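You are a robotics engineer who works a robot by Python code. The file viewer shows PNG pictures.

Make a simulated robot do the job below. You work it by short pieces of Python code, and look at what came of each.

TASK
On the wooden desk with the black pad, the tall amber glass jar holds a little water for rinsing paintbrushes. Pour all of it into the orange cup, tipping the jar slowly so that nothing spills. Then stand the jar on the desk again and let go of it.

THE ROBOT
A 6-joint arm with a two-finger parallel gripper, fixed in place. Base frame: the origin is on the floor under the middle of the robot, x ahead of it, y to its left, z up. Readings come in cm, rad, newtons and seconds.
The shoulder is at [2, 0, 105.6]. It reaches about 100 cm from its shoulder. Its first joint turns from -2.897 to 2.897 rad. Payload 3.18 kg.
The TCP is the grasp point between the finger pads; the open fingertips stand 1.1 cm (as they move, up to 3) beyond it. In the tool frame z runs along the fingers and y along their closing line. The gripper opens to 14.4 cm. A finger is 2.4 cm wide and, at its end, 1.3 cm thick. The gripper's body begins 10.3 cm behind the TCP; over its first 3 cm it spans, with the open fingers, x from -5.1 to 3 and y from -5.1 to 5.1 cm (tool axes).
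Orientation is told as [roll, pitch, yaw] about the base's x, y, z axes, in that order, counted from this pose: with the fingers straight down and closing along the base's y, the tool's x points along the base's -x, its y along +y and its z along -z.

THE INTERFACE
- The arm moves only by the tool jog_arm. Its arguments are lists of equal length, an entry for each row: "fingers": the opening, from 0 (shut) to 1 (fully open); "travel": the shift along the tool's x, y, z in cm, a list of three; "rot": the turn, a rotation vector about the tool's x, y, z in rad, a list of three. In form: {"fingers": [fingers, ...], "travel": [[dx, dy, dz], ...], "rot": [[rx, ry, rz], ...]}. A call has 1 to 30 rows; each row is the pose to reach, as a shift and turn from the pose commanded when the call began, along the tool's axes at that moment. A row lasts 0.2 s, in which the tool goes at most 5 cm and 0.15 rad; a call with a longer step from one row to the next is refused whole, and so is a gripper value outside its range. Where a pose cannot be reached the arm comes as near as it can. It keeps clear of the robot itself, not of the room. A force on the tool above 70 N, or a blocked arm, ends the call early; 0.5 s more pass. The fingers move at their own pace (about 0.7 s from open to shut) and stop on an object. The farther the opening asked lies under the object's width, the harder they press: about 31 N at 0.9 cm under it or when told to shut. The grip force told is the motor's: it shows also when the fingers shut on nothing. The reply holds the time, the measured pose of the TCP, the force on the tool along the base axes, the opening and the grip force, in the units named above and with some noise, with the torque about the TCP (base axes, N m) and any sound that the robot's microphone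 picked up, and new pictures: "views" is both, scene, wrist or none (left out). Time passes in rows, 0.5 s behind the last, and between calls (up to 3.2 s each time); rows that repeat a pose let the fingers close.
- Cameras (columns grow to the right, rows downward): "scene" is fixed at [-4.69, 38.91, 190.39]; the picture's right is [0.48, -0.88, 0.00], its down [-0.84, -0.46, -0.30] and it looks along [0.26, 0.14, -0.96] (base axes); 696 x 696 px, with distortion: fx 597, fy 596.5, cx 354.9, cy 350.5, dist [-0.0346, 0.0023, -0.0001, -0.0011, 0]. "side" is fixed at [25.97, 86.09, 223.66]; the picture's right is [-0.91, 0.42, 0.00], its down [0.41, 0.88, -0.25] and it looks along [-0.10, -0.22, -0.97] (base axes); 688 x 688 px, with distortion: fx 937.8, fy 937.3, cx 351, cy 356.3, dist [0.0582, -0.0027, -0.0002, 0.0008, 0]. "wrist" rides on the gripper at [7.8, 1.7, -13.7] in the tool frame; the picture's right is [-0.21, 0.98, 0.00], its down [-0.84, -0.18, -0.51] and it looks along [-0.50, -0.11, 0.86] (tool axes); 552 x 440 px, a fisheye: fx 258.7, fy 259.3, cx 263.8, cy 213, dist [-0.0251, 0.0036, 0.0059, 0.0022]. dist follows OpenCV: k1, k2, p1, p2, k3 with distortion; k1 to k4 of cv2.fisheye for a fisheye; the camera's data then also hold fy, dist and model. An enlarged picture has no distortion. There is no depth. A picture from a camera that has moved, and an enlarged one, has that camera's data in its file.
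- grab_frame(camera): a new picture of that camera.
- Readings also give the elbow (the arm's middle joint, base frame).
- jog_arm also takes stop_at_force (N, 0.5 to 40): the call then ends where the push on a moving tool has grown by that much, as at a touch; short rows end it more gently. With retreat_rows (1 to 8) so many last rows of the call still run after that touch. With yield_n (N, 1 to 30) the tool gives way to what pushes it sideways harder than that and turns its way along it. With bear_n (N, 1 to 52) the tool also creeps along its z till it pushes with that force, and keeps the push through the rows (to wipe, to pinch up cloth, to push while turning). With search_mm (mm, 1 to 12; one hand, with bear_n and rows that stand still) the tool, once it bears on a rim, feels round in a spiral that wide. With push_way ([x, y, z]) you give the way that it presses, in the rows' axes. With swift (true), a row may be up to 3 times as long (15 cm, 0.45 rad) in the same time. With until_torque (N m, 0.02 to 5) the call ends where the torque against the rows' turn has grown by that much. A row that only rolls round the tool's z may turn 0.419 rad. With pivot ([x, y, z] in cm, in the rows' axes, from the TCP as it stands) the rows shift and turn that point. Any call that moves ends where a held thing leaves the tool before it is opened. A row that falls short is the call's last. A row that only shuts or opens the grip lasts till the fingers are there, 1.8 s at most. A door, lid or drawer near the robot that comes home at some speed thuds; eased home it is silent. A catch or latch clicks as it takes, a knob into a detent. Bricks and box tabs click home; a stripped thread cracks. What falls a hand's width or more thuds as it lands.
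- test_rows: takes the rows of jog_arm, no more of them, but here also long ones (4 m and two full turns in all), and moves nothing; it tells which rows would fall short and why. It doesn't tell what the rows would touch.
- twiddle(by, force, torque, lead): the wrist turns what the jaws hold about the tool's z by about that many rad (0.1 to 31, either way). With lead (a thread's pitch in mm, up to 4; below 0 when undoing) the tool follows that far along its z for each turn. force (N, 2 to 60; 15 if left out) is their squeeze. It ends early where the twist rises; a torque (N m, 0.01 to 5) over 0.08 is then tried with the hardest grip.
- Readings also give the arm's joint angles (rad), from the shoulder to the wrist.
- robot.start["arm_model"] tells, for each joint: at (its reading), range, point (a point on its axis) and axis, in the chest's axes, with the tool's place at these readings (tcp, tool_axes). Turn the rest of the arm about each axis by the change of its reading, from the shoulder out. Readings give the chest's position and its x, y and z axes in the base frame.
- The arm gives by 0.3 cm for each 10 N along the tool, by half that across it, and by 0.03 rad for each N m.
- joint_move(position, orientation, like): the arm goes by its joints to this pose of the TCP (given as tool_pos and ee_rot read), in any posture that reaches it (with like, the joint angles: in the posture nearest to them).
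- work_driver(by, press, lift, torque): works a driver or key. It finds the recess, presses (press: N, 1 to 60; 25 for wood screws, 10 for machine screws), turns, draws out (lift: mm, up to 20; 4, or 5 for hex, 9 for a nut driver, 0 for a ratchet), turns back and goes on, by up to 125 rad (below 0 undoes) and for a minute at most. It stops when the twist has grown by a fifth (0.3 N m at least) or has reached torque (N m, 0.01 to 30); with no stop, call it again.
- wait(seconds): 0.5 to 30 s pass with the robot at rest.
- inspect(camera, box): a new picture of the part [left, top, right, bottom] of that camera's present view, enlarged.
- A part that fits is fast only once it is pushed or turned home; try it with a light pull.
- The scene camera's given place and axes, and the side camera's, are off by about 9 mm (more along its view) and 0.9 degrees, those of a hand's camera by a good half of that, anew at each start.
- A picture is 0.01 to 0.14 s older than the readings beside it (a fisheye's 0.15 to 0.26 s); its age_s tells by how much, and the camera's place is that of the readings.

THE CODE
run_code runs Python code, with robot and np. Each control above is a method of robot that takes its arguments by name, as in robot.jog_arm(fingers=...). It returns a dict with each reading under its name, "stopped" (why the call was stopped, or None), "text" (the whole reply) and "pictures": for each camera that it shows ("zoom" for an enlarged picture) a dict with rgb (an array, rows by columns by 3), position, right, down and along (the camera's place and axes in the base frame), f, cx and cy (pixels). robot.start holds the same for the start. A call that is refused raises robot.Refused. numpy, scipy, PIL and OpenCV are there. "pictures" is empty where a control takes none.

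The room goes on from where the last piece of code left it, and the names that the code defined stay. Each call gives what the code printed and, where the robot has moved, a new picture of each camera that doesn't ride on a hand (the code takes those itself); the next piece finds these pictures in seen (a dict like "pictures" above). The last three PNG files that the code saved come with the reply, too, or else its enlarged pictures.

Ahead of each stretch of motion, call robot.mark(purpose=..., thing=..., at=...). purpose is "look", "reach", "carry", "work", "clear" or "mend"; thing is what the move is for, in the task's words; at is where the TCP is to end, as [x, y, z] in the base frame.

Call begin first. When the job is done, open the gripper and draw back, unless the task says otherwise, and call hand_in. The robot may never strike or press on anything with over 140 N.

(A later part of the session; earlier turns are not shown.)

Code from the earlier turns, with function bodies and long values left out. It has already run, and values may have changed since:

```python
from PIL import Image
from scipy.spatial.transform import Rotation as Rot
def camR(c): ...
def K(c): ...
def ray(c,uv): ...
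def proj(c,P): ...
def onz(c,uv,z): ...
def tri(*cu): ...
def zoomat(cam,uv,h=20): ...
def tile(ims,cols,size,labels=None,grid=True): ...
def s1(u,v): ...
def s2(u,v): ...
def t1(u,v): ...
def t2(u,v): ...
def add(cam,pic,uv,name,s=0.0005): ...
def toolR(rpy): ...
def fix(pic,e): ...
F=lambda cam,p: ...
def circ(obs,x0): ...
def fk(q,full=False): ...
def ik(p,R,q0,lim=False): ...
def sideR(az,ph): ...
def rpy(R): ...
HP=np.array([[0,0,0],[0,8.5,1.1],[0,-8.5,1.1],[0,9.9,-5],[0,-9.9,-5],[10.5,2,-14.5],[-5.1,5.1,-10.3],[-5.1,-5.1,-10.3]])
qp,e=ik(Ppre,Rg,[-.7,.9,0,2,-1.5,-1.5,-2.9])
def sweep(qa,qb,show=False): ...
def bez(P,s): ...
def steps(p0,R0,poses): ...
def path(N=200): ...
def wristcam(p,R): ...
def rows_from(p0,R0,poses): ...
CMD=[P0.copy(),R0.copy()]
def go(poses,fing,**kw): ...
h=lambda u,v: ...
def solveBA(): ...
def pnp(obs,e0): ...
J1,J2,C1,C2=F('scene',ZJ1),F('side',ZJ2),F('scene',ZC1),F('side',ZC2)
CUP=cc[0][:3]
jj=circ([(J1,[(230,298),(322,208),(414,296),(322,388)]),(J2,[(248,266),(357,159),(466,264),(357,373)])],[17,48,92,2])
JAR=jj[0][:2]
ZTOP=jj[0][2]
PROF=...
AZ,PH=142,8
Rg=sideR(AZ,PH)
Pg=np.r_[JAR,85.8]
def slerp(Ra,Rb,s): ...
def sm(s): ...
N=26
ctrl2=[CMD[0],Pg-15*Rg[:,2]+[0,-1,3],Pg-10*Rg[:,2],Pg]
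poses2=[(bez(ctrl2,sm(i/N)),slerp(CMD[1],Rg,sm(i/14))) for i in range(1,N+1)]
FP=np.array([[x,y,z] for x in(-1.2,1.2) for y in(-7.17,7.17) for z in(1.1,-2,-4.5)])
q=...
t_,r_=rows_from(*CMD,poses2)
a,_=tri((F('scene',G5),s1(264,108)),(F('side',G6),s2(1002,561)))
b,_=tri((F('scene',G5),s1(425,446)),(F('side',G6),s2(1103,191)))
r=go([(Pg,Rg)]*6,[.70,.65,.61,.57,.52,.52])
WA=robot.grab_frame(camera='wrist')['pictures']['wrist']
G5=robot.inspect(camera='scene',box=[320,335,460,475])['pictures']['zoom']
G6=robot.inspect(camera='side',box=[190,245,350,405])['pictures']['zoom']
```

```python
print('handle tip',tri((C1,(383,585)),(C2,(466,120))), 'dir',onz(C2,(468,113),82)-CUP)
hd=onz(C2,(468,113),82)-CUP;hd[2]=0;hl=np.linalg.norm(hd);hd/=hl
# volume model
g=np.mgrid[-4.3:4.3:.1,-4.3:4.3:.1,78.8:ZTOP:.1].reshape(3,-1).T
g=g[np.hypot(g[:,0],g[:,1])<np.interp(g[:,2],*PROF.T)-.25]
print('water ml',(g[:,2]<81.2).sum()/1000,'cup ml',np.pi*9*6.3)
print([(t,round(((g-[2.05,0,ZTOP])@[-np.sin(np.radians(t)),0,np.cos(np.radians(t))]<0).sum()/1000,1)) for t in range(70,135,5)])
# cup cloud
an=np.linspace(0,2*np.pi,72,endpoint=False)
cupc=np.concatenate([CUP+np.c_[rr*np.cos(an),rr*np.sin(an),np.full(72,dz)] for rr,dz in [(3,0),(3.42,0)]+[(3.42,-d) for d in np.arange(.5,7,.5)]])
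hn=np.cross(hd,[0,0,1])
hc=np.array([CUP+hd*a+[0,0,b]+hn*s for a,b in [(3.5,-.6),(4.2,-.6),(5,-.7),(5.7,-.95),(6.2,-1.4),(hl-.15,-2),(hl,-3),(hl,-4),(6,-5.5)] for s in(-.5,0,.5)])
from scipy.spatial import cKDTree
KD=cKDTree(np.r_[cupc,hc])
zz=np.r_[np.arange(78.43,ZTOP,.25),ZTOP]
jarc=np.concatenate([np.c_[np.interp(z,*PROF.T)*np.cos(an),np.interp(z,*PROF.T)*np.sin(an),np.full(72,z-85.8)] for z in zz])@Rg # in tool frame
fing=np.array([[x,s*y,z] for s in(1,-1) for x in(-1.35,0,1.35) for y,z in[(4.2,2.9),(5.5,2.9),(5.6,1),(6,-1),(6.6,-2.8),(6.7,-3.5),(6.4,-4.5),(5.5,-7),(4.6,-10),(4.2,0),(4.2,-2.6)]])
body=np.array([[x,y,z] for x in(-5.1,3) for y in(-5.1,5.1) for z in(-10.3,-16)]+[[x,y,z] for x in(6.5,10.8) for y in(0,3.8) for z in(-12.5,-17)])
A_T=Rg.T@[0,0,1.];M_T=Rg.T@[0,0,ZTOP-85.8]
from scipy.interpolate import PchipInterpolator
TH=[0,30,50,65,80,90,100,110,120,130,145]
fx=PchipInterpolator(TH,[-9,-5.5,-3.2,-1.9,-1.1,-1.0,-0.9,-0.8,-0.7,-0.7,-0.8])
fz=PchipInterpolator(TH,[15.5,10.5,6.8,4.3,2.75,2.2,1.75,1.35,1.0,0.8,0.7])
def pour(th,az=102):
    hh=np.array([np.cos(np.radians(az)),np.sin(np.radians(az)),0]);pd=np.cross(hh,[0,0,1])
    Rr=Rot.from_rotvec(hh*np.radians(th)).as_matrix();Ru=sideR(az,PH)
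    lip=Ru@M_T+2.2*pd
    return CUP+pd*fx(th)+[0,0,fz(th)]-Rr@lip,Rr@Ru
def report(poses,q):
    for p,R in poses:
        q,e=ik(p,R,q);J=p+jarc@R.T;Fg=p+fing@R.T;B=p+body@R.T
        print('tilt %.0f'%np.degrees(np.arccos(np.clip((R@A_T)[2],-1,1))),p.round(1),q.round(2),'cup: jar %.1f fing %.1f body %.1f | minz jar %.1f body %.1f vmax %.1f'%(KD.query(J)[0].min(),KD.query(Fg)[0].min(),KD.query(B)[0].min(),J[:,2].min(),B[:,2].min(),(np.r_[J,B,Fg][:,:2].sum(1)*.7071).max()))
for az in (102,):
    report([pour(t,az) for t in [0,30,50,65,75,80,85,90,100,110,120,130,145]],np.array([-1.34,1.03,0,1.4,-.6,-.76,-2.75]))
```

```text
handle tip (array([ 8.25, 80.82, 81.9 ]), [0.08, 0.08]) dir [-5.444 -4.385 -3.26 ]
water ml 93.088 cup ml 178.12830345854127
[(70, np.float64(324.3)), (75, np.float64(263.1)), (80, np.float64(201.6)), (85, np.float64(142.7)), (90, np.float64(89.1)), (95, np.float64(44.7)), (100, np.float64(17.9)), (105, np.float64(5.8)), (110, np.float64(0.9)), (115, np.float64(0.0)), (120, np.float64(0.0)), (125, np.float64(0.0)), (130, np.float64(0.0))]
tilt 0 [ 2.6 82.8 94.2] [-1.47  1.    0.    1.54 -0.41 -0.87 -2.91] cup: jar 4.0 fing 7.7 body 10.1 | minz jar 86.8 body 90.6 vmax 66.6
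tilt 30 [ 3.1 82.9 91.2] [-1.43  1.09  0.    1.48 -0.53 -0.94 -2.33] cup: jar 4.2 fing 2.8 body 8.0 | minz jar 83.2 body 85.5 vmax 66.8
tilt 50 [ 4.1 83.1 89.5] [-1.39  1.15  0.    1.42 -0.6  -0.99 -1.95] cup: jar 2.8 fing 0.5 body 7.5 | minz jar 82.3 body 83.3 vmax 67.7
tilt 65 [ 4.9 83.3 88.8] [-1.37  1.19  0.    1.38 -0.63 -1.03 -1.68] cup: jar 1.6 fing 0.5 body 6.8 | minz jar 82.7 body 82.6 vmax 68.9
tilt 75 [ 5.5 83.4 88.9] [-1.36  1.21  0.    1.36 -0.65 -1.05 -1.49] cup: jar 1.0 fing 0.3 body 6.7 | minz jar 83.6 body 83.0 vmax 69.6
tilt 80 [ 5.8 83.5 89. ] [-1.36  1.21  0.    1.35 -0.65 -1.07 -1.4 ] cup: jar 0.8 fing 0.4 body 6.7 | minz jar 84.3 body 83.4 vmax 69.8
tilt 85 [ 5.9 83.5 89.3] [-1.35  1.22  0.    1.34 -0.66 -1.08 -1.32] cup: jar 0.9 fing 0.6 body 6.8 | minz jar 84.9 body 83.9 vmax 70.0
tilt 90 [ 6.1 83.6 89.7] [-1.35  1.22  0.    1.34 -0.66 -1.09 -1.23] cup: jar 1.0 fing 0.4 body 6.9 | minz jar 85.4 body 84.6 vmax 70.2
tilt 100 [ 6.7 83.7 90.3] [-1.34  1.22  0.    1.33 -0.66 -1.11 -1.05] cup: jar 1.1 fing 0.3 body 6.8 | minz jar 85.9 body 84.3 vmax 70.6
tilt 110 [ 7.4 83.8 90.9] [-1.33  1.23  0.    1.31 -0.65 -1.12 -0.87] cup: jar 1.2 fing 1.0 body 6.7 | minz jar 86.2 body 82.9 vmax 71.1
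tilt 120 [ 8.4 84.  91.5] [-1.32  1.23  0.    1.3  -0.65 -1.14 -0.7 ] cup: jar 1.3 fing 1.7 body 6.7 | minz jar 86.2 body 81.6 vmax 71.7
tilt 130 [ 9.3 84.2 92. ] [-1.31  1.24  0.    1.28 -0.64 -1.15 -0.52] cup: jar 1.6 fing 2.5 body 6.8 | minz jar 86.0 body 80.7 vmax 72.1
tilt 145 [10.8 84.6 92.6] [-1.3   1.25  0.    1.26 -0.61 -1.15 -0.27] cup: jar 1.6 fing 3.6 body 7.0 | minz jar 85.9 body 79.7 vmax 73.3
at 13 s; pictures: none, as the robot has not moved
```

```python
fing=np.array([[x,s*y,z] for s in(1,-1) for x in(-1.35,0,1.35) for y,z in[(4.2,2.9),(5.5,2.9),(5.55,2),(5.6,1),(5.9,0),(6,-1),(6.1,-2),(6.6,-2.8),(6.7,-3.5),(6.4,-4.5),(5.9,-5.5),(5.5,-7),(4.6,-10),(4.2,0),(4.2,-2.6)]])
TH=[0,30,50,65,80,90,100,110,120,130,145]
fx=PchipInterpolator(TH,[-7,-4.8,-3.0,-1.9,-1.3,-1.2,-1.1,-0.9,-0.8,-0.8,-0.9])
fz=PchipInterpolator(TH,[16.5,11.3,7.6,5.0,3.0,2.2,1.65,1.25,0.95,0.8,0.7])
fs=PchipInterpolator([0,80,110,145],[12,-22,-22,-22])
def pour(th,az=95,dx=np.zeros(3)):
    hh=np.array([np.cos(np.radians(az)),np.sin(np.radians(az)),0]);pd=np.cross(hh,[0,0,1])
    Rr=Rot.from_rotvec(hh*np.radians(th)).as_matrix();Ru=sideR(az+fs(th),PH)
    lip=Ru@M_T+2.2*pd
    return CUP+dx+pd*fx(th)+[0,0,fz(th)]-Rr@lip,Rr@Ru
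for az in (95,90):
    print(az);report([pour(t,az) for t in [0,15,30,50,65,75,80,85,90,100,110,120,130,145]],np.array([-1.34,1.03,0,1.4,-.6,-.76,-2.75]))
```

```text
95
tilt 0 [ 4.4 84.3 95.2] [-1.4   1.03  0.    1.42 -0.64 -0.84 -2.75] cup: jar 3.6 fing 8.5 body 9.0 | minz jar 87.8 body 91.6 vmax 69.0
tilt 15 [ 3.8 84.3 93.4] [-1.47  1.04  0.    1.48 -0.33 -0.85 -2.69] cup: jar 4.0 fing 5.4 body 8.4 | minz jar 85.5 body 88.5 vmax 68.5
tilt 30 [ 3.6 84.3 92. ] [-1.52  1.04  0.    1.5  -0.13 -0.78 -2.54] cup: jar 4.6 fing 3.5 body 8.8 | minz jar 84.0 body 87.0 vmax 67.8
tilt 50 [ 4.1 84.3 90.3] [-1.53  1.02  0.    1.47 -0.08 -0.61 -2.21] cup: jar 3.5 fing 1.8 body 10.1 | minz jar 83.1 body 86.6 vmax 68.2
tilt 65 [ 4.8 84.4 89.5] [-1.5   1.02  0.    1.43 -0.26 -0.51 -1.81] cup: jar 2.2 fing 1.0 body 9.4 | minz jar 83.4 body 87.1 vmax 69.2
tilt 75 [ 5.2 84.4 89.3] [-1.47  1.03  0.    1.41 -0.47 -0.49 -1.47] cup: jar 1.4 fing 0.6 body 9.0 | minz jar 84.0 body 87.7 vmax 69.8
tilt 80 [ 5.4 84.4 89.3] [-1.45  1.03  0.    1.39 -0.57 -0.51 -1.31] cup: jar 1.1 fing 0.6 body 8.8 | minz jar 84.5 body 88.0 vmax 70.0
tilt 85 [ 5.6 84.4 89.4] [-1.43  1.04  0.    1.38 -0.66 -0.53 -1.15] cup: jar 1.1 fing 0.8 body 8.7 | minz jar 85.0 body 88.5 vmax 70.1
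tilt 90 [ 5.8 84.5 89.7] [-1.41  1.04  0.    1.37 -0.74 -0.56 -1.01] cup: jar 1.1 fing 1.0 body 8.6 | minz jar 85.4 body 88.6 vmax 70.3
tilt 100 [ 6.4 84.5 90.2] [-1.38  1.06  0.    1.34 -0.87 -0.63 -0.75] cup: jar 1.1 fing 1.5 body 8.6 | minz jar 85.8 body 88.4 vmax 70.7
tilt 110 [ 7.2 84.6 90.8] [-1.34  1.08  0.    1.3  -0.96 -0.7  -0.52] cup: jar 1.1 fing 2.0 body 8.4 | minz jar 86.1 body 87.1 vmax 71.2
tilt 120 [ 8.2 84.7 91.4] [-1.31  1.11  0.    1.26 -1.02 -0.78 -0.32] cup: jar 1.3 fing 2.5 body 8.3 | minz jar 86.1 body 85.7 vmax 71.7
tilt 130 [ 9.1 84.7 92. ] [-1.28  1.15  0.    1.21 -1.05 -0.86 -0.13] cup: jar 1.6 fing 3.2 body 8.3 | minz jar 86.0 body 84.4 vmax 72.1
tilt 145 [10.7 84.9 92.6] [-1.24  1.21  0.    1.13 -1.06 -0.98  0.11] cup: jar 1.6 fing 4.3 body 8.2 | minz jar 85.9 body 82.7 vmax 73.6
90
tilt 0 [ 4.3 85.1 95.2] [-1.44  1.03  0.    1.43 -0.48 -0.8  -2.84] cup: jar 3.6 fing 8.5 body 9.0 | minz jar 87.8 body 91.6 vmax 69.5
tilt 15 [ 3.7 85.1 93.4] [-1.51  1.05  0.    1.46 -0.16 -0.82 -2.78] cup: jar 4.4 fing 5.4 body 8.1 | minz jar 85.5 body 88.5 vmax 69.0
tilt 30 [ 3.5 85.1 92. ] [-1.56  1.05  0.    1.46  0.05 -0.76 -2.64] cup: jar 4.8 fing 3.5 body 8.6 | minz jar 84.0 body 87.0 vmax 68.3
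tilt 50 [ 4.1 85.1 90.3] [-1.57  1.04  0.    1.43  0.13 -0.59 -2.34] cup: jar 3.5 fing 1.8 body 10.0 | minz jar 83.1 body 86.6 vmax 68.6
tilt 65 [ 4.7 85.1 89.5] [-1.53  1.03  0.    1.4  -0.03 -0.48 -1.97] cup: jar 2.2 fing 1.1 body 9.1 | minz jar 83.4 body 87.1 vmax 69.5
tilt 75 [ 5.2 85.1 89.3] [-1.5   1.03  0.    1.39 -0.23 -0.46 -1.63] cup: jar 1.4 fing 0.9 body 8.6 | minz jar 84.0 body 87.7 vmax 70.0
tilt 80 [ 5.4 85.1 89.3] [-1.48  1.04  0.    1.38 -0.35 -0.47 -1.46] cup: jar 1.1 fing 1.0 body 8.5 | minz jar 84.5 body 88.0 vmax 70.2
tilt 85 [ 5.5 85.1 89.4] [-1.47  1.04  0.    1.38 -0.45 -0.49 -1.29] cup: jar 1.1 fing 1.1 body 8.3 | minz jar 85.0 body 88.5 vmax 70.4
tilt 90 [ 5.8 85.1 89.7] [-1.45  1.04  0.    1.37 -0.54 -0.51 -1.14] cup: jar 1.1 fing 1.4 body 8.3 | minz jar 85.4 body 88.6 vmax 70.5
tilt 100 [ 6.3 85.1 90.2] [-1.41  1.05  0.    1.35 -0.68 -0.58 -0.86] cup: jar 1.1 fing 1.8 body 8.2 | minz jar 85.8 body 88.4 vmax 70.9
tilt 110 [ 7.2 85.1 90.8] [-1.37  1.07  0.    1.33 -0.79 -0.65 -0.62] cup: jar 1.1 fing 2.2 body 8.2 | minz jar 86.1 body 87.1 vmax 71.4
tilt 120 [ 8.1 85.1 91.4] [-1.34  1.09  0.    1.3  -0.86 -0.73 -0.42] cup: jar 1.3 fing 2.7 body 8.3 | minz jar 86.1 body 85.7 vmax 71.8
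tilt 130 [ 9.1 85.1 92. ] [-1.31  1.12  0.    1.27 -0.9  -0.82 -0.23] cup: jar 1.6 fing 3.3 body 8.3 | minz jar 86.0 body 84.4 vmax 72.4
tilt 145 [10.7 85.1 92.6] [-1.27  1.18  0.    1.21 -0.92 -0.94  0.01] cup: jar 1.6 fing 4.4 body 8.2 | minz jar 85.9 body 82.7 vmax 73.9
at 13 s; pictures: none, as the robot has not moved
```

```python
fs=PchipInterpolator([0,30,50,65,80,92,145],[24,8,-5,-15,-23,-25,-22])
fx=PchipInterpolator(TH,[-6,-4.4,-2.9,-1.9,-1.3,-1.2,-1.1,-0.9,-0.8,-0.8,-0.9])
fz=PchipInterpolator(TH,[16.0,11.7,8.2,5.5,3.25,2.2,1.65,1.25,0.95,0.8,0.7])
fy=PchipInterpolator([0,30,60,145],[-4,-1.2,0,0])
DX=np.zeros(3)
def pour(th,az=91):
    hh=np.array([np.cos(np.radians(az)),np.sin(np.radians(az)),0]);pd=np.cross(hh,[0,0,1])
    Rr=Rot.from_rotvec(hh*np.radians(th)).as_matrix();Ru=sideR(az+fs(th),PH)
    lip=Ru@M_T+2.2*pd
    return CUP+DX+pd*fx(th)+hh*fy(th)+[0,0,fz(th)]-Rr@lip,Rr@Ru
pe,Re=pour(0)
ctrl3=[Pg,Pg+[0,0,11],pe+[3,-16,1],pe]
poses3=[(bez(ctrl3,sm(i/30)),slerp(Rg,Re,sm((i-5)/25))) for i in range(1,31)]
print(steps(*CMD,poses3).max(0))
allp=poses3[1::2]+[pour(t) for t in [10,20,30,40,50,60,70,80,90,100,110,120,130,145]]
report(allp,np.array(r['joint angles']))
t_,r_=rows_from(*CMD,allp);print(robot.test_rows(fingers=[.49]*len(t_),travel=t_,rot=r_)['text'])
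```

```text
[2.198 0.028]
tilt 0 [16.9 48.2 86.2] [-0.73  1.06  0.    1.84 -1.78 -1.48 -2.9 ] cup: jar 29.1 fing 27.7 body 38.4 | minz jar 78.8 body 82.6 vmax 53.1
tilt 0 [16.9 48.3 87.3] [-0.73  1.03  0.    1.86 -1.77 -1.48 -2.89] cup: jar 29.1 fing 27.7 body 38.5 | minz jar 79.9 body 83.7 vmax 53.1
tilt 0 [16.6 48.7 88.9] [-0.74  0.99  0.    1.87 -1.77 -1.48 -2.87] cup: jar 28.8 fing 27.4 body 38.4 | minz jar 81.5 body 85.2 vmax 53.3
tilt 0 [16.2 49.6 90.5] [-0.76  0.95  0.    1.89 -1.73 -1.47 -2.84] cup: jar 27.9 fing 26.6 body 37.6 | minz jar 83.2 body 86.9 vmax 53.6
tilt 0 [15.4 51.2 92.1] [-0.79  0.91  0.    1.91 -1.67 -1.46 -2.82] cup: jar 26.4 fing 25.3 body 36.3 | minz jar 84.8 body 88.5 vmax 54.1
tilt 0 [14.4 53.6 93.4] [-0.85  0.88  0.    1.92 -1.59 -1.43 -2.8 ] cup: jar 24.0 fing 23.3 body 34.2 | minz jar 86.1 body 89.8 vmax 54.9
tilt 0 [13.  56.8 94.4] [-0.91  0.86  0.    1.92 -1.49 -1.39 -2.78] cup: jar 21.0 fing 20.6 body 31.4 | minz jar 87.0 body 90.8 vmax 56.0
tilt 0 [11.5 60.5 95. ] [-0.99  0.86  0.    1.89 -1.37 -1.34 -2.76] cup: jar 17.3 fing 17.5 body 28.1 | minz jar 87.6 body 91.4 vmax 57.4
tilt 0 [10.  64.6 95.3] [-1.07  0.87  0.    1.85 -1.25 -1.28 -2.74] cup: jar 13.5 fing 14.3 body 24.5 | minz jar 87.9 body 91.6 vmax 58.9
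tilt 0 [ 8.6 68.7 95.3] [-1.14  0.89  0.    1.78 -1.14 -1.21 -2.71] cup: jar 9.7 fing 11.4 body 20.8 | minz jar 87.9 body 91.7 vmax 60.7
tilt 0 [ 7.4 72.6 95.2] [-1.21  0.93  0.    1.7  -1.04 -1.14 -2.7 ] cup: jar 6.5 fing 9.3 body 17.3 | minz jar 87.8 body 91.5 vmax 62.6
tilt 0 [ 6.5 76.  95. ] [-1.26  0.96  0.    1.62 -0.97 -1.07 -2.68] cup: jar 4.3 fing 8.2 body 14.4 | minz jar 87.6 body 91.4 vmax 64.5
tilt 0 [ 5.9 78.7 94.8] [-1.29  0.99  0.    1.54 -0.92 -1.01 -2.67] cup: jar 3.4 fing 7.9 body 12.2 | minz jar 87.5 body 91.2 vmax 65.9
tilt 0 [ 5.5 80.4 94.7] [-1.31  1.01  0.    1.49 -0.88 -0.97 -2.66] cup: jar 3.0 fing 7.8 body 10.8 | minz jar 87.4 body 91.1 vmax 66.9
tilt 0 [ 5.4 81.  94.7] [-1.32  1.02  0.    1.47 -0.87 -0.96 -2.66] cup: jar 2.9 fing 7.7 body 10.3 | minz jar 87.3 body 91.1 vmax 67.3
tilt 10 [ 4.7 82.1 93.9] [-1.36  1.06  0.    1.47 -0.71 -1.   -2.59] cup: jar 2.8 fing 6.3 body 8.9 | minz jar 86.0 body 88.8 vmax 67.8
tilt 20 [ 4.2 83.1 93.1] [-1.4   1.09  0.    1.47 -0.55 -1.01 -2.51] cup: jar 3.6 fing 4.6 body 7.9 | minz jar 85.1 body 87.1 vmax 68.1
tilt 30 [ 4.  83.8 92.4] [-1.44  1.1   0.    1.47 -0.41 -0.98 -2.41] cup: jar 4.4 fing 3.3 body 7.2 | minz jar 84.4 body 86.0 vmax 68.1
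tilt 40 [ 4.  84.3 91.6] [-1.48  1.1   0.    1.47 -0.28 -0.92 -2.29] cup: jar 4.5 fing 2.3 body 7.6 | minz jar 83.9 body 85.4 vmax 68.1
tilt 50 [ 4.2 84.8 90.9] [-1.5   1.08  0.    1.46 -0.19 -0.82 -2.15] cup: jar 3.9 fing 1.8 body 8.5 | minz jar 83.7 body 85.4 vmax 68.4
tilt 60 [ 4.5 85.  90.2] [-1.51  1.06  0.    1.44 -0.15 -0.69 -1.99] cup: jar 3.0 fing 1.7 body 8.7 | minz jar 83.8 body 86.1 vmax 69.2
tilt 70 [ 5.  85.  89.8] [-1.5   1.04  0.    1.42 -0.2  -0.55 -1.76] cup: jar 2.1 fing 1.1 body 8.8 | minz jar 84.1 body 87.2 vmax 69.7
tilt 80 [ 5.4 85.  89.5] [-1.48  1.03  0.    1.38 -0.41 -0.44 -1.41] cup: jar 1.3 fing 1.0 body 8.8 | minz jar 84.8 body 88.5 vmax 70.2
tilt 90 [ 5.8 85.  89.7] [-1.44  1.03  0.    1.35 -0.66 -0.45 -1.02] cup: jar 1.1 fing 1.3 body 8.7 | minz jar 85.4 body 89.2 vmax 70.5
tilt 100 [ 6.3 85.  90.2] [-1.4   1.04  0.    1.33 -0.83 -0.52 -0.73] cup: jar 1.1 fing 1.8 body 8.6 | minz jar 85.8 body 89.0 vmax 70.9
tilt 110 [ 7.2 85.  90.8] [-1.36  1.07  0.    1.3  -0.94 -0.62 -0.49] cup: jar 1.1 fing 2.2 body 8.6 | minz jar 86.1 body 87.6 vmax 71.4
tilt 120 [ 8.1 85.  91.4] [-1.33  1.09  0.    1.27 -0.99 -0.71 -0.3 ] cup: jar 1.3 fing 2.7 body 8.5 | minz jar 86.1 body 86.1 vmax 71.8
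tilt 130 [ 9.1 85.1 92. ] [-1.3   1.13  0.    1.24 -1.   -0.81 -0.15] cup: jar 1.6 fing 3.3 body 8.4 | minz jar 86.0 body 84.7 vmax 72.3
tilt 145 [10.7 85.1 92.6] [-1.26  1.18  0.    1.2  -0.95 -0.94  0.03] cup: jar 1.6 fing 4.3 body 8.2 | minz jar 85.9 body 82.7 vmax 73.8
every row is in reach
at 13 s; pictures: scene, side
```

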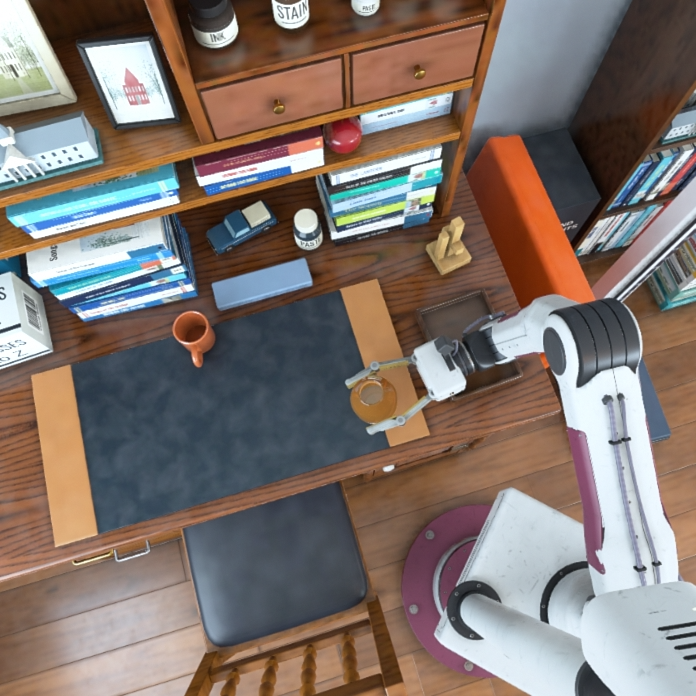

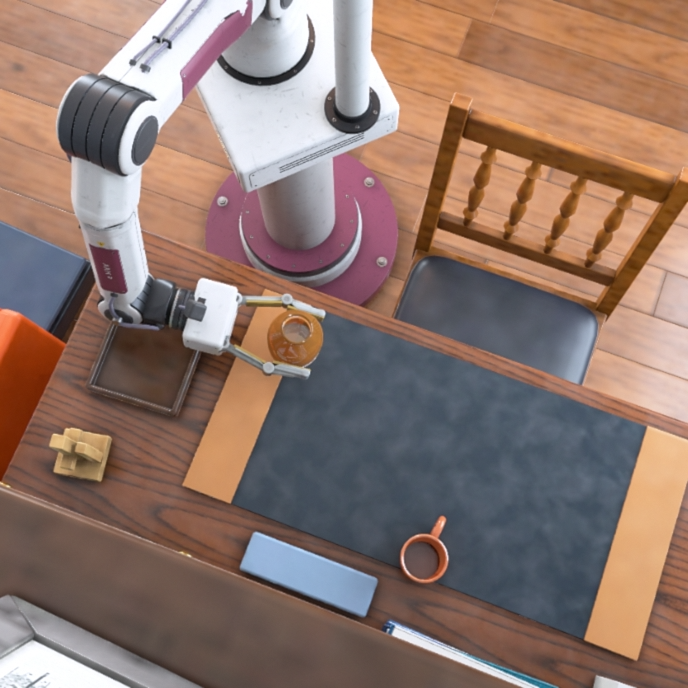

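```python
WGRIP=WA
GR=.49
robot.mark(purpose='carry',thing='amber glass jar',at=[float(v) for v in pe])
r=go(poses3,GR)
def look():
    global WA,G5,G6
    WA=robot.grab_frame(camera='wrist')['pictures']['wrist']
    Image.fromarray(WA['rgb']).resize((1104,880),Image.LANCZOS).save('a.png')
    G5=robot.inspect(camera='scene',box=[110,285,240,415])['pictures']['zoom']
    G6=robot.inspect(camera='side',box=[385,455,535,605])['pictures']['zoom']
    tile([G5['rgb'],G6['rgb']],2,690).save('b.png')
look()
```

```text
time_s: 19.6
tool_pos: [5.43, 80.93, 94.74]
ee_rot: [0.034, 1.437, -1.094]
force: [-0.6, -0.4, -3.1]
ft_torque: [0.02, -0.01, -0.02]
width: 8.2
gripper_force: 29.5
joint angles: [-1.319, 1.023, 0.0, 1.473, -0.874, -0.967, -2.662]
elbow: [11.01, 34.67, 122.84]
joints allow a turn about the tool's z of: [5.585, -0.349]
chest position: [-0.02, 0.04, 105.73]
chest axes: [[1.0, 0.0, 0.0], [0.0, 1.0, -0.0001], [0.0, 0.0001, 1.0]]
err [ 0.029 -0.057  0.05 ] [ 0.007 -0.002  0.007]
at 20 s; pictures: scene, side, a.png, b.png
```

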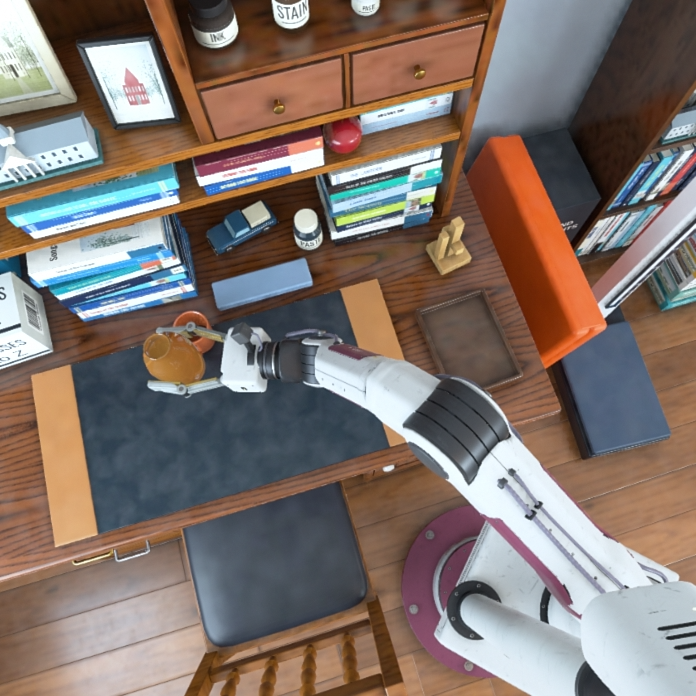

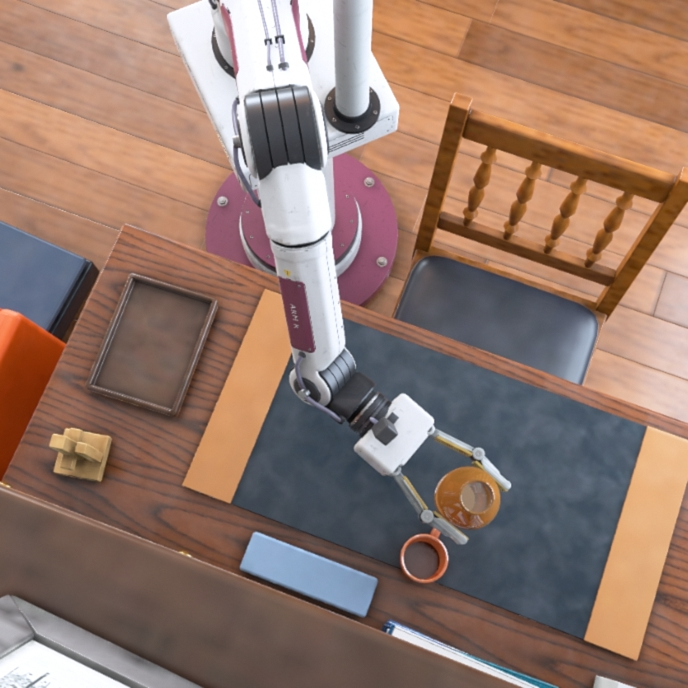

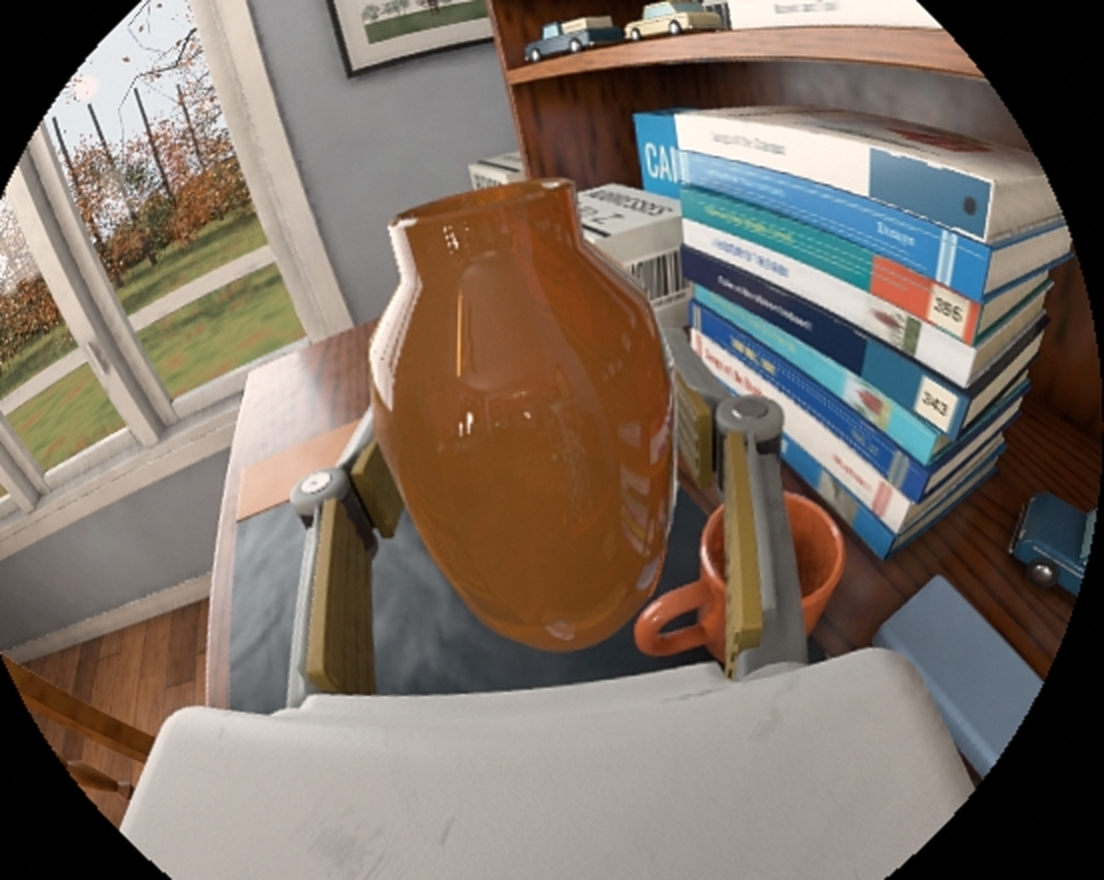

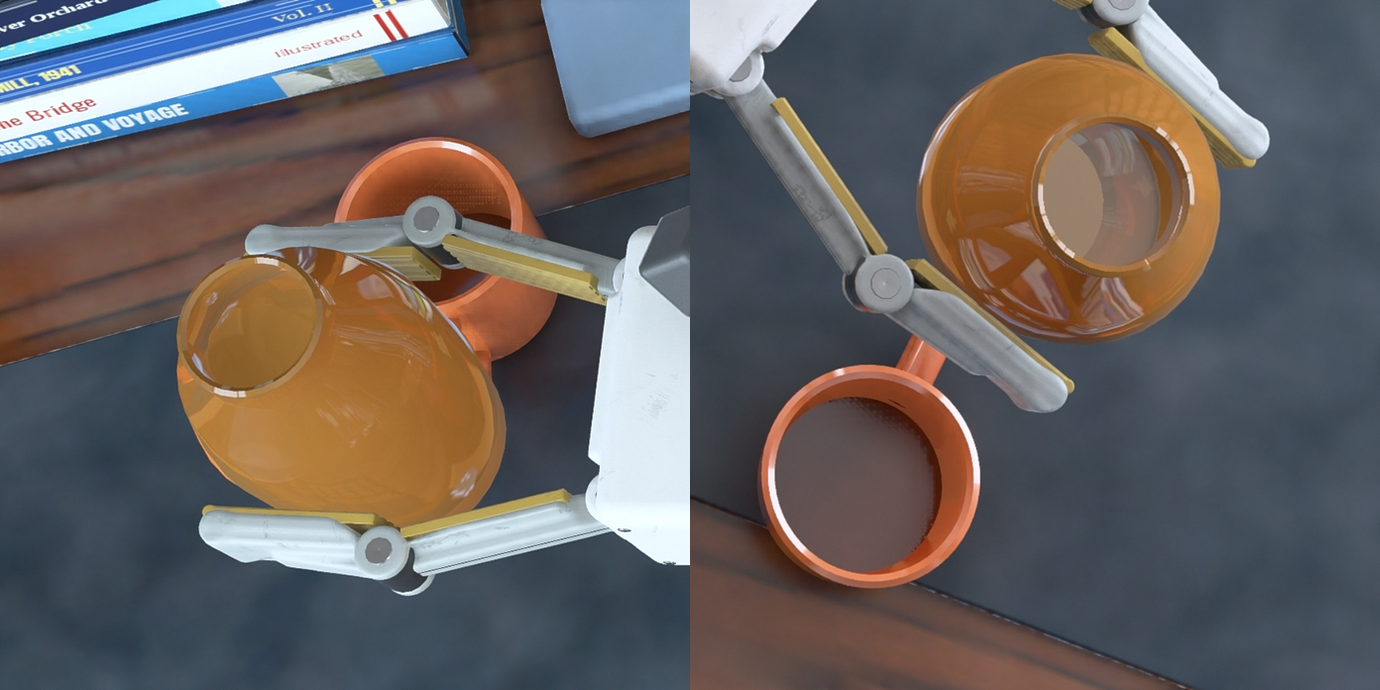

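```python
pm,Rm=np.array(r['tool_pos']),toolR(r['ee_rot'])
print('pred',pm+Rm@M_T,'cmd',CMD[0]+CMD[1]@M_T,'seen',tri((F('scene',G5),s1(251,327)),(F('side',G6),s2(1113,197))))
a,_=tri((F('scene',G5),s1(426,219)),(F('side',G6),s2(885,283)));print('pivot',Rm.T@(a-pm))
Wc=F('wrist',WA)
print('cup rim by wrist cam r=',np.linalg.norm(onz(Wc,[h(845,552),h(700,555),h(830,514),h(800,495),h(712,514)],CUP[2])[:,:2]-CUP[:2],axis=1))
fs=PchipInterpolator([0,30,50,65,80,92,145],[24,11,-1,-11,-21,-24,-22])
fz=PchipInterpolator(TH,[16.0,12.0,8.7,5.9,3.45,2.25,1.65,1.25,0.95,0.8,0.7])
report([pour(t) for t in [0,10,20,30,40,50,60,65,70,75,80,85,90,95]],np.array(r['joint angles']))
```

```text
pred [  5.42   80.882 101.31 ] cmd [  5.401  80.987 101.26 ] seen (array([  5.42,  81.12, 101.14]), [0.01, 0.01])
pivot [ 1.161  5.498 -3.333]
cup rim by wrist cam r= [3.425 3.473 3.56  3.545 3.498]
tilt 0 [ 5.4 81.  94.7] [-1.32  1.02  0.    1.47 -0.87 -0.96 -2.66] cup: jar 2.9 fing 7.7 body 10.3 | minz jar 87.3 body 91.1 vmax 67.3
tilt 10 [ 4.7 82.1 94. ] [-1.35  1.07  0.    1.45 -0.74 -1.   -2.57] cup: jar 2.8 fing 6.4 body 8.8 | minz jar 86.1 body 88.9 vmax 67.7
tilt 20 [ 4.2 83.1 93.3] [-1.39  1.1   0.    1.45 -0.61 -1.02 -2.48] cup: jar 3.7 fing 4.7 body 7.7 | minz jar 85.3 body 87.2 vmax 68.1
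tilt 30 [ 4.  83.8 92.7] [-1.42  1.12  0.    1.45 -0.48 -1.02 -2.38] cup: jar 4.6 fing 3.4 body 6.9 | minz jar 84.7 body 86.0 vmax 68.2
tilt 40 [ 4.  84.3 92.1] [-1.46  1.12  0.    1.45 -0.35 -0.98 -2.26] cup: jar 4.8 fing 2.5 body 7.1 | minz jar 84.4 body 85.4 vmax 68.2
tilt 50 [ 4.2 84.8 91.4] [-1.48  1.1   0.    1.45 -0.26 -0.89 -2.12] cup: jar 4.2 fing 1.8 body 7.9 | minz jar 84.2 body 85.3 vmax 68.4
tilt 60 [ 4.5 85.  90.7] [-1.5   1.08  0.    1.45 -0.21 -0.78 -1.96] cup: jar 3.3 fing 1.5 body 8.4 | minz jar 84.2 body 85.8 vmax 69.2
tilt 65 [ 4.7 85.  90.4] [-1.5   1.06  0.    1.44 -0.21 -0.71 -1.86] cup: jar 2.9 fing 1.4 body 8.4 | minz jar 84.3 body 86.2 vmax 69.5
tilt 70 [ 5.  85.  90.1] [-1.49  1.05  0.    1.43 -0.23 -0.63 -1.75] cup: jar 2.4 fing 1.3 body 8.5 | minz jar 84.5 body 86.8 vmax 69.7
tilt 75 [ 5.2 85.  89.9] [-1.49  1.04  0.    1.41 -0.29 -0.55 -1.61] cup: jar 1.9 fing 1.1 body 8.6 | minz jar 84.7 body 87.6 vmax 70.0
tilt 80 [ 5.4 85.  89.7] [-1.47  1.03  0.    1.39 -0.39 -0.5  -1.43] cup: jar 1.5 fing 1.1 body 8.7 | minz jar 85.0 body 88.3 vmax 70.2
tilt 85 [ 5.6 85.  89.7] [-1.46  1.03  0.    1.38 -0.51 -0.47 -1.24] cup: jar 1.2 fing 1.2 body 8.6 | minz jar 85.3 body 88.9 vmax 70.3
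tilt 90 [ 5.8 85.  89.7] [-1.44  1.03  0.    1.36 -0.63 -0.47 -1.06] cup: jar 1.1 fing 1.3 body 8.6 | minz jar 85.4 body 89.0 vmax 70.5
tilt 95 [ 6.  85.  89.9] [-1.42  1.04  0.    1.35 -0.72 -0.51 -0.9 ] cup: jar 1.1 fing 1.5 body 8.5 | minz jar 85.6 body 88.9 vmax 70.7
at 20 s; pictures: none, as the robot has not moved
```

```python
def ramp(a,b,n=30,i=3,o=3):
    w_=np.ones(n)
    for k in range(i): w_[k]=(k+1)/(i+1)
    for k in range(o): w_[n-1-k]=min(w_[n-1-k],(k+1)/(o+1))
    return a+(b-a)*np.cumsum(w_)/w_.sum()
robot.mark(purpose='work',thing='pour the water from the amber glass jar into the orange cup',at=[float(v) for v in pour(72)[0]])
r=go([pour(t) for t in ramp(0,72,30,3,8)],GR)
look()
```

```text
time_s: 25.9
tool_pos: [4.98, 84.88, 90.12]
ee_rot: [-1.249, 0.273, -2.986]
force: [0.5, -0.4, -3.0]
ft_torque: [0.06, -0.04, 0.02]
width: 8.2
gripper_force: 30.0
joint angles: [-1.491, 1.044, 0.0, 1.428, -0.25, -0.602, -1.698]
elbow: [4.98, 35.82, 122.1]
joints allow a turn about the tool's z of: [4.712, -1.222]
chest position: [-0.02, 0.04, 105.73]
chest axes: [[1.0, 0.0, 0.0], [0.0, 1.0, -0.0001], [0.0, 0.0001, 1.0]]
err [-0.066 -0.102  0.109] [ 0.001 -0.    -0.001]
at 26 s; pictures: scene, side, a.png, b.png
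```

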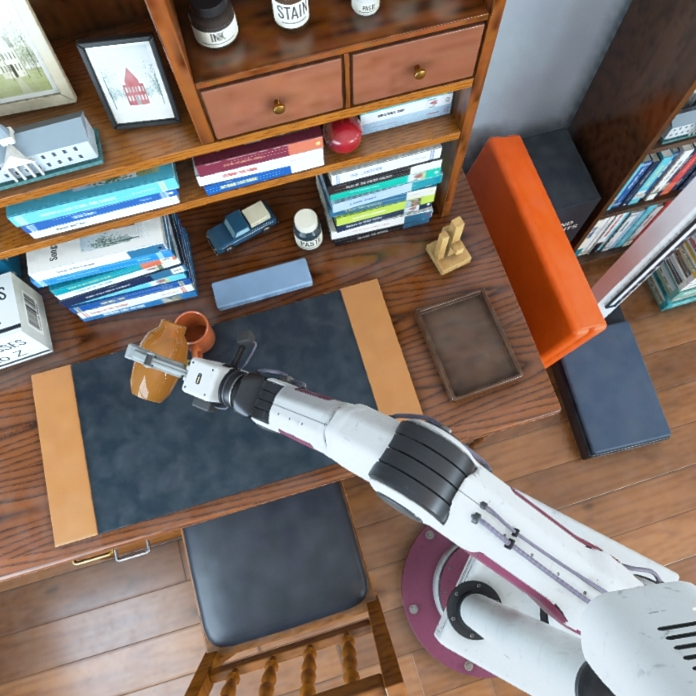

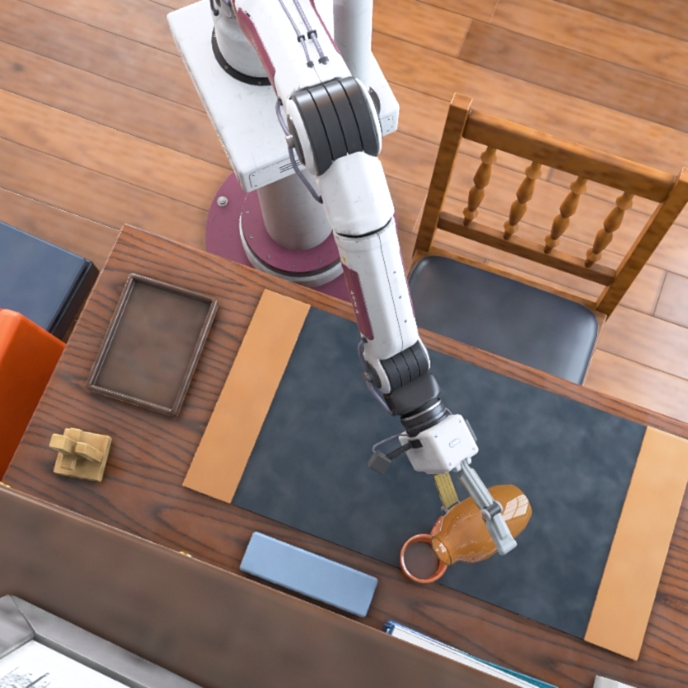

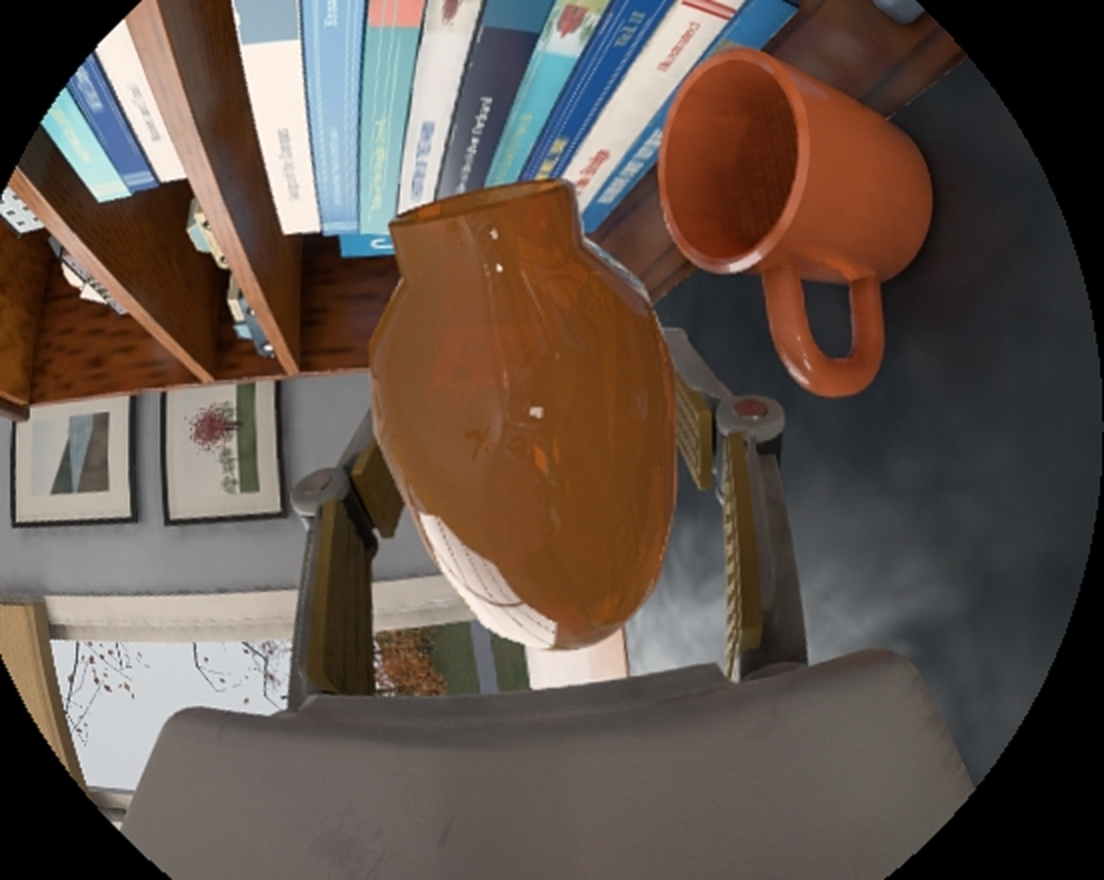

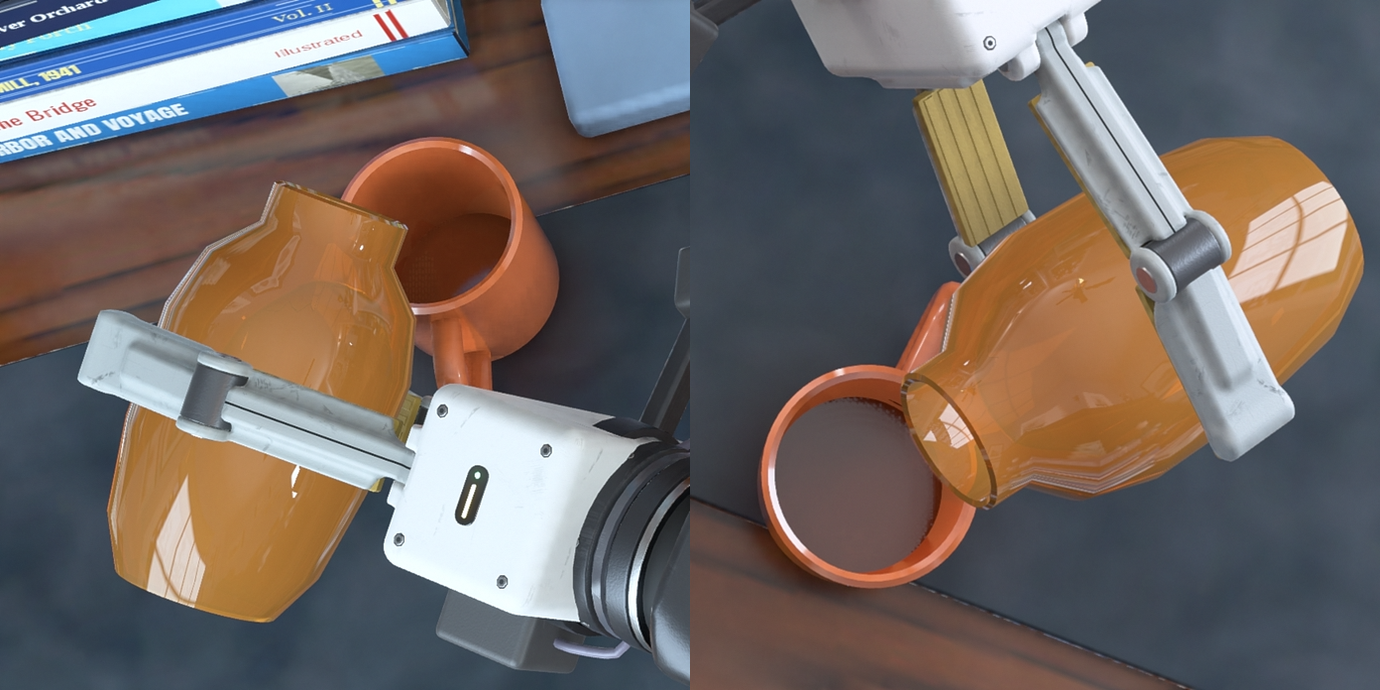

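```python
pm,Rm=np.array(r['tool_pos']),toolR(r['ee_rot'])
Wc=F('wrist',WA)
print('pred',pm+Rm@M_T,'cmd',CMD[0]+CMD[1]@M_T,'seen',tri((F('scene',G5),s1(341,204)),(F('side',G6),s2(950,440))),tri((Wc,h(482,200)),(F('side',G6),s2(950,440))))
print('cup rim by wrist cam r=',np.linalg.norm(onz(Wc,[h(738,47),h(659,175),h(730,273),h(809,150)],CUP[2])[:,:2]-CUP[:2],axis=1))
DX=np.array([0.3,0.05,0.0])
report([pour(t) for t in [75,80,85,90,95,100,110]],np.array(r['joint angles']))
```

```text
pred [11.227 84.982 92.153] cmd [11.293 85.091 92.041] seen (array([11.55, 85.19, 92.08]), [0.01, 0.01]) (array([11.53, 85.19, 91.9 ]), [0.01, 0.01])
cup rim by wrist cam r= [3.414 3.334 3.443 3.452]
tilt 75 [ 5.5 85.  89.9] [-1.48  1.04  0.    1.41 -0.3  -0.55 -1.6 ] cup: jar 1.8 fing 0.9 body 8.6 | minz jar 84.7 body 87.6 vmax 70.2
tilt 80 [ 5.7 85.  89.7] [-1.47  1.03  0.    1.39 -0.4  -0.5  -1.43] cup: jar 1.4 fing 0.8 body 8.6 | minz jar 85.0 body 88.3 vmax 70.4
tilt 85 [ 5.9 85.  89.7] [-1.46  1.03  0.    1.37 -0.52 -0.47 -1.24] cup: jar 1.1 fing 1.0 body 8.6 | minz jar 85.3 body 88.9 vmax 70.6
tilt 90 [ 6.1 85.  89.7] [-1.44  1.04  0.    1.35 -0.64 -0.47 -1.05] cup: jar 0.9 fing 1.1 body 8.6 | minz jar 85.4 body 89.0 vmax 70.7
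tilt 95 [ 6.3 85.  89.9] [-1.42  1.04  0.    1.34 -0.73 -0.51 -0.89] cup: jar 0.9 fing 1.3 body 8.5 | minz jar 85.6 body 88.9 vmax 70.9
tilt 100 [ 6.6 85.1 90.2] [-1.4   1.05  0.    1.33 -0.8  -0.54 -0.76] cup: jar 0.9 fing 1.5 body 8.5 | minz jar 85.8 body 88.8 vmax 71.1
tilt 110 [ 7.5 85.1 90.8] [-1.36  1.07  0.    1.3  -0.91 -0.63 -0.52] cup: jar 1.0 fing 2.0 body 8.5 | minz jar 86.1 body 87.5 vmax 71.6
at 26 s; pictures: none, as the robot has not moved
```

```python
DX=np.zeros(3)
robot.mark(purpose='work',thing='pour the water from the amber glass jar into the orange cup',at=[float(v) for v in pour(92)[0]])
w_=np.r_[.4,.8,np.linspace(1.1,.38,20),np.full(8,.36)];ths=72+20*np.cumsum(w_)/w_.sum()
r=go([pour(t) for t in ths],GR)
look()
```

```text
time_s: 32.0
tool_pos: [5.89, 84.82, 89.81]
ee_rot: [-1.155, -0.086, -2.997]
force: [-0.1, 0.2, -2.7]
ft_torque: [0.0, -0.02, -0.01]
width: 8.2
gripper_force: 30.2
joint angles: [-1.435, 1.031, 0.0, 1.356, -0.672, -0.478, -0.993]
elbow: [6.79, 35.47, 122.33]
joints allow a turn about the tool's z of: [4.014, -1.92]
chest position: [-0.02, 0.04, 105.73]
chest axes: [[1.0, 0.0, 0.0], [0.0, 1.0, -0.0001], [0.0, 0.0001, 1.0]]
err [ 0.029 -0.176  0.021] [-0.004 -0.006 -0.   ]
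at 32 s; pictures: scene, side, a.png, b.png
```

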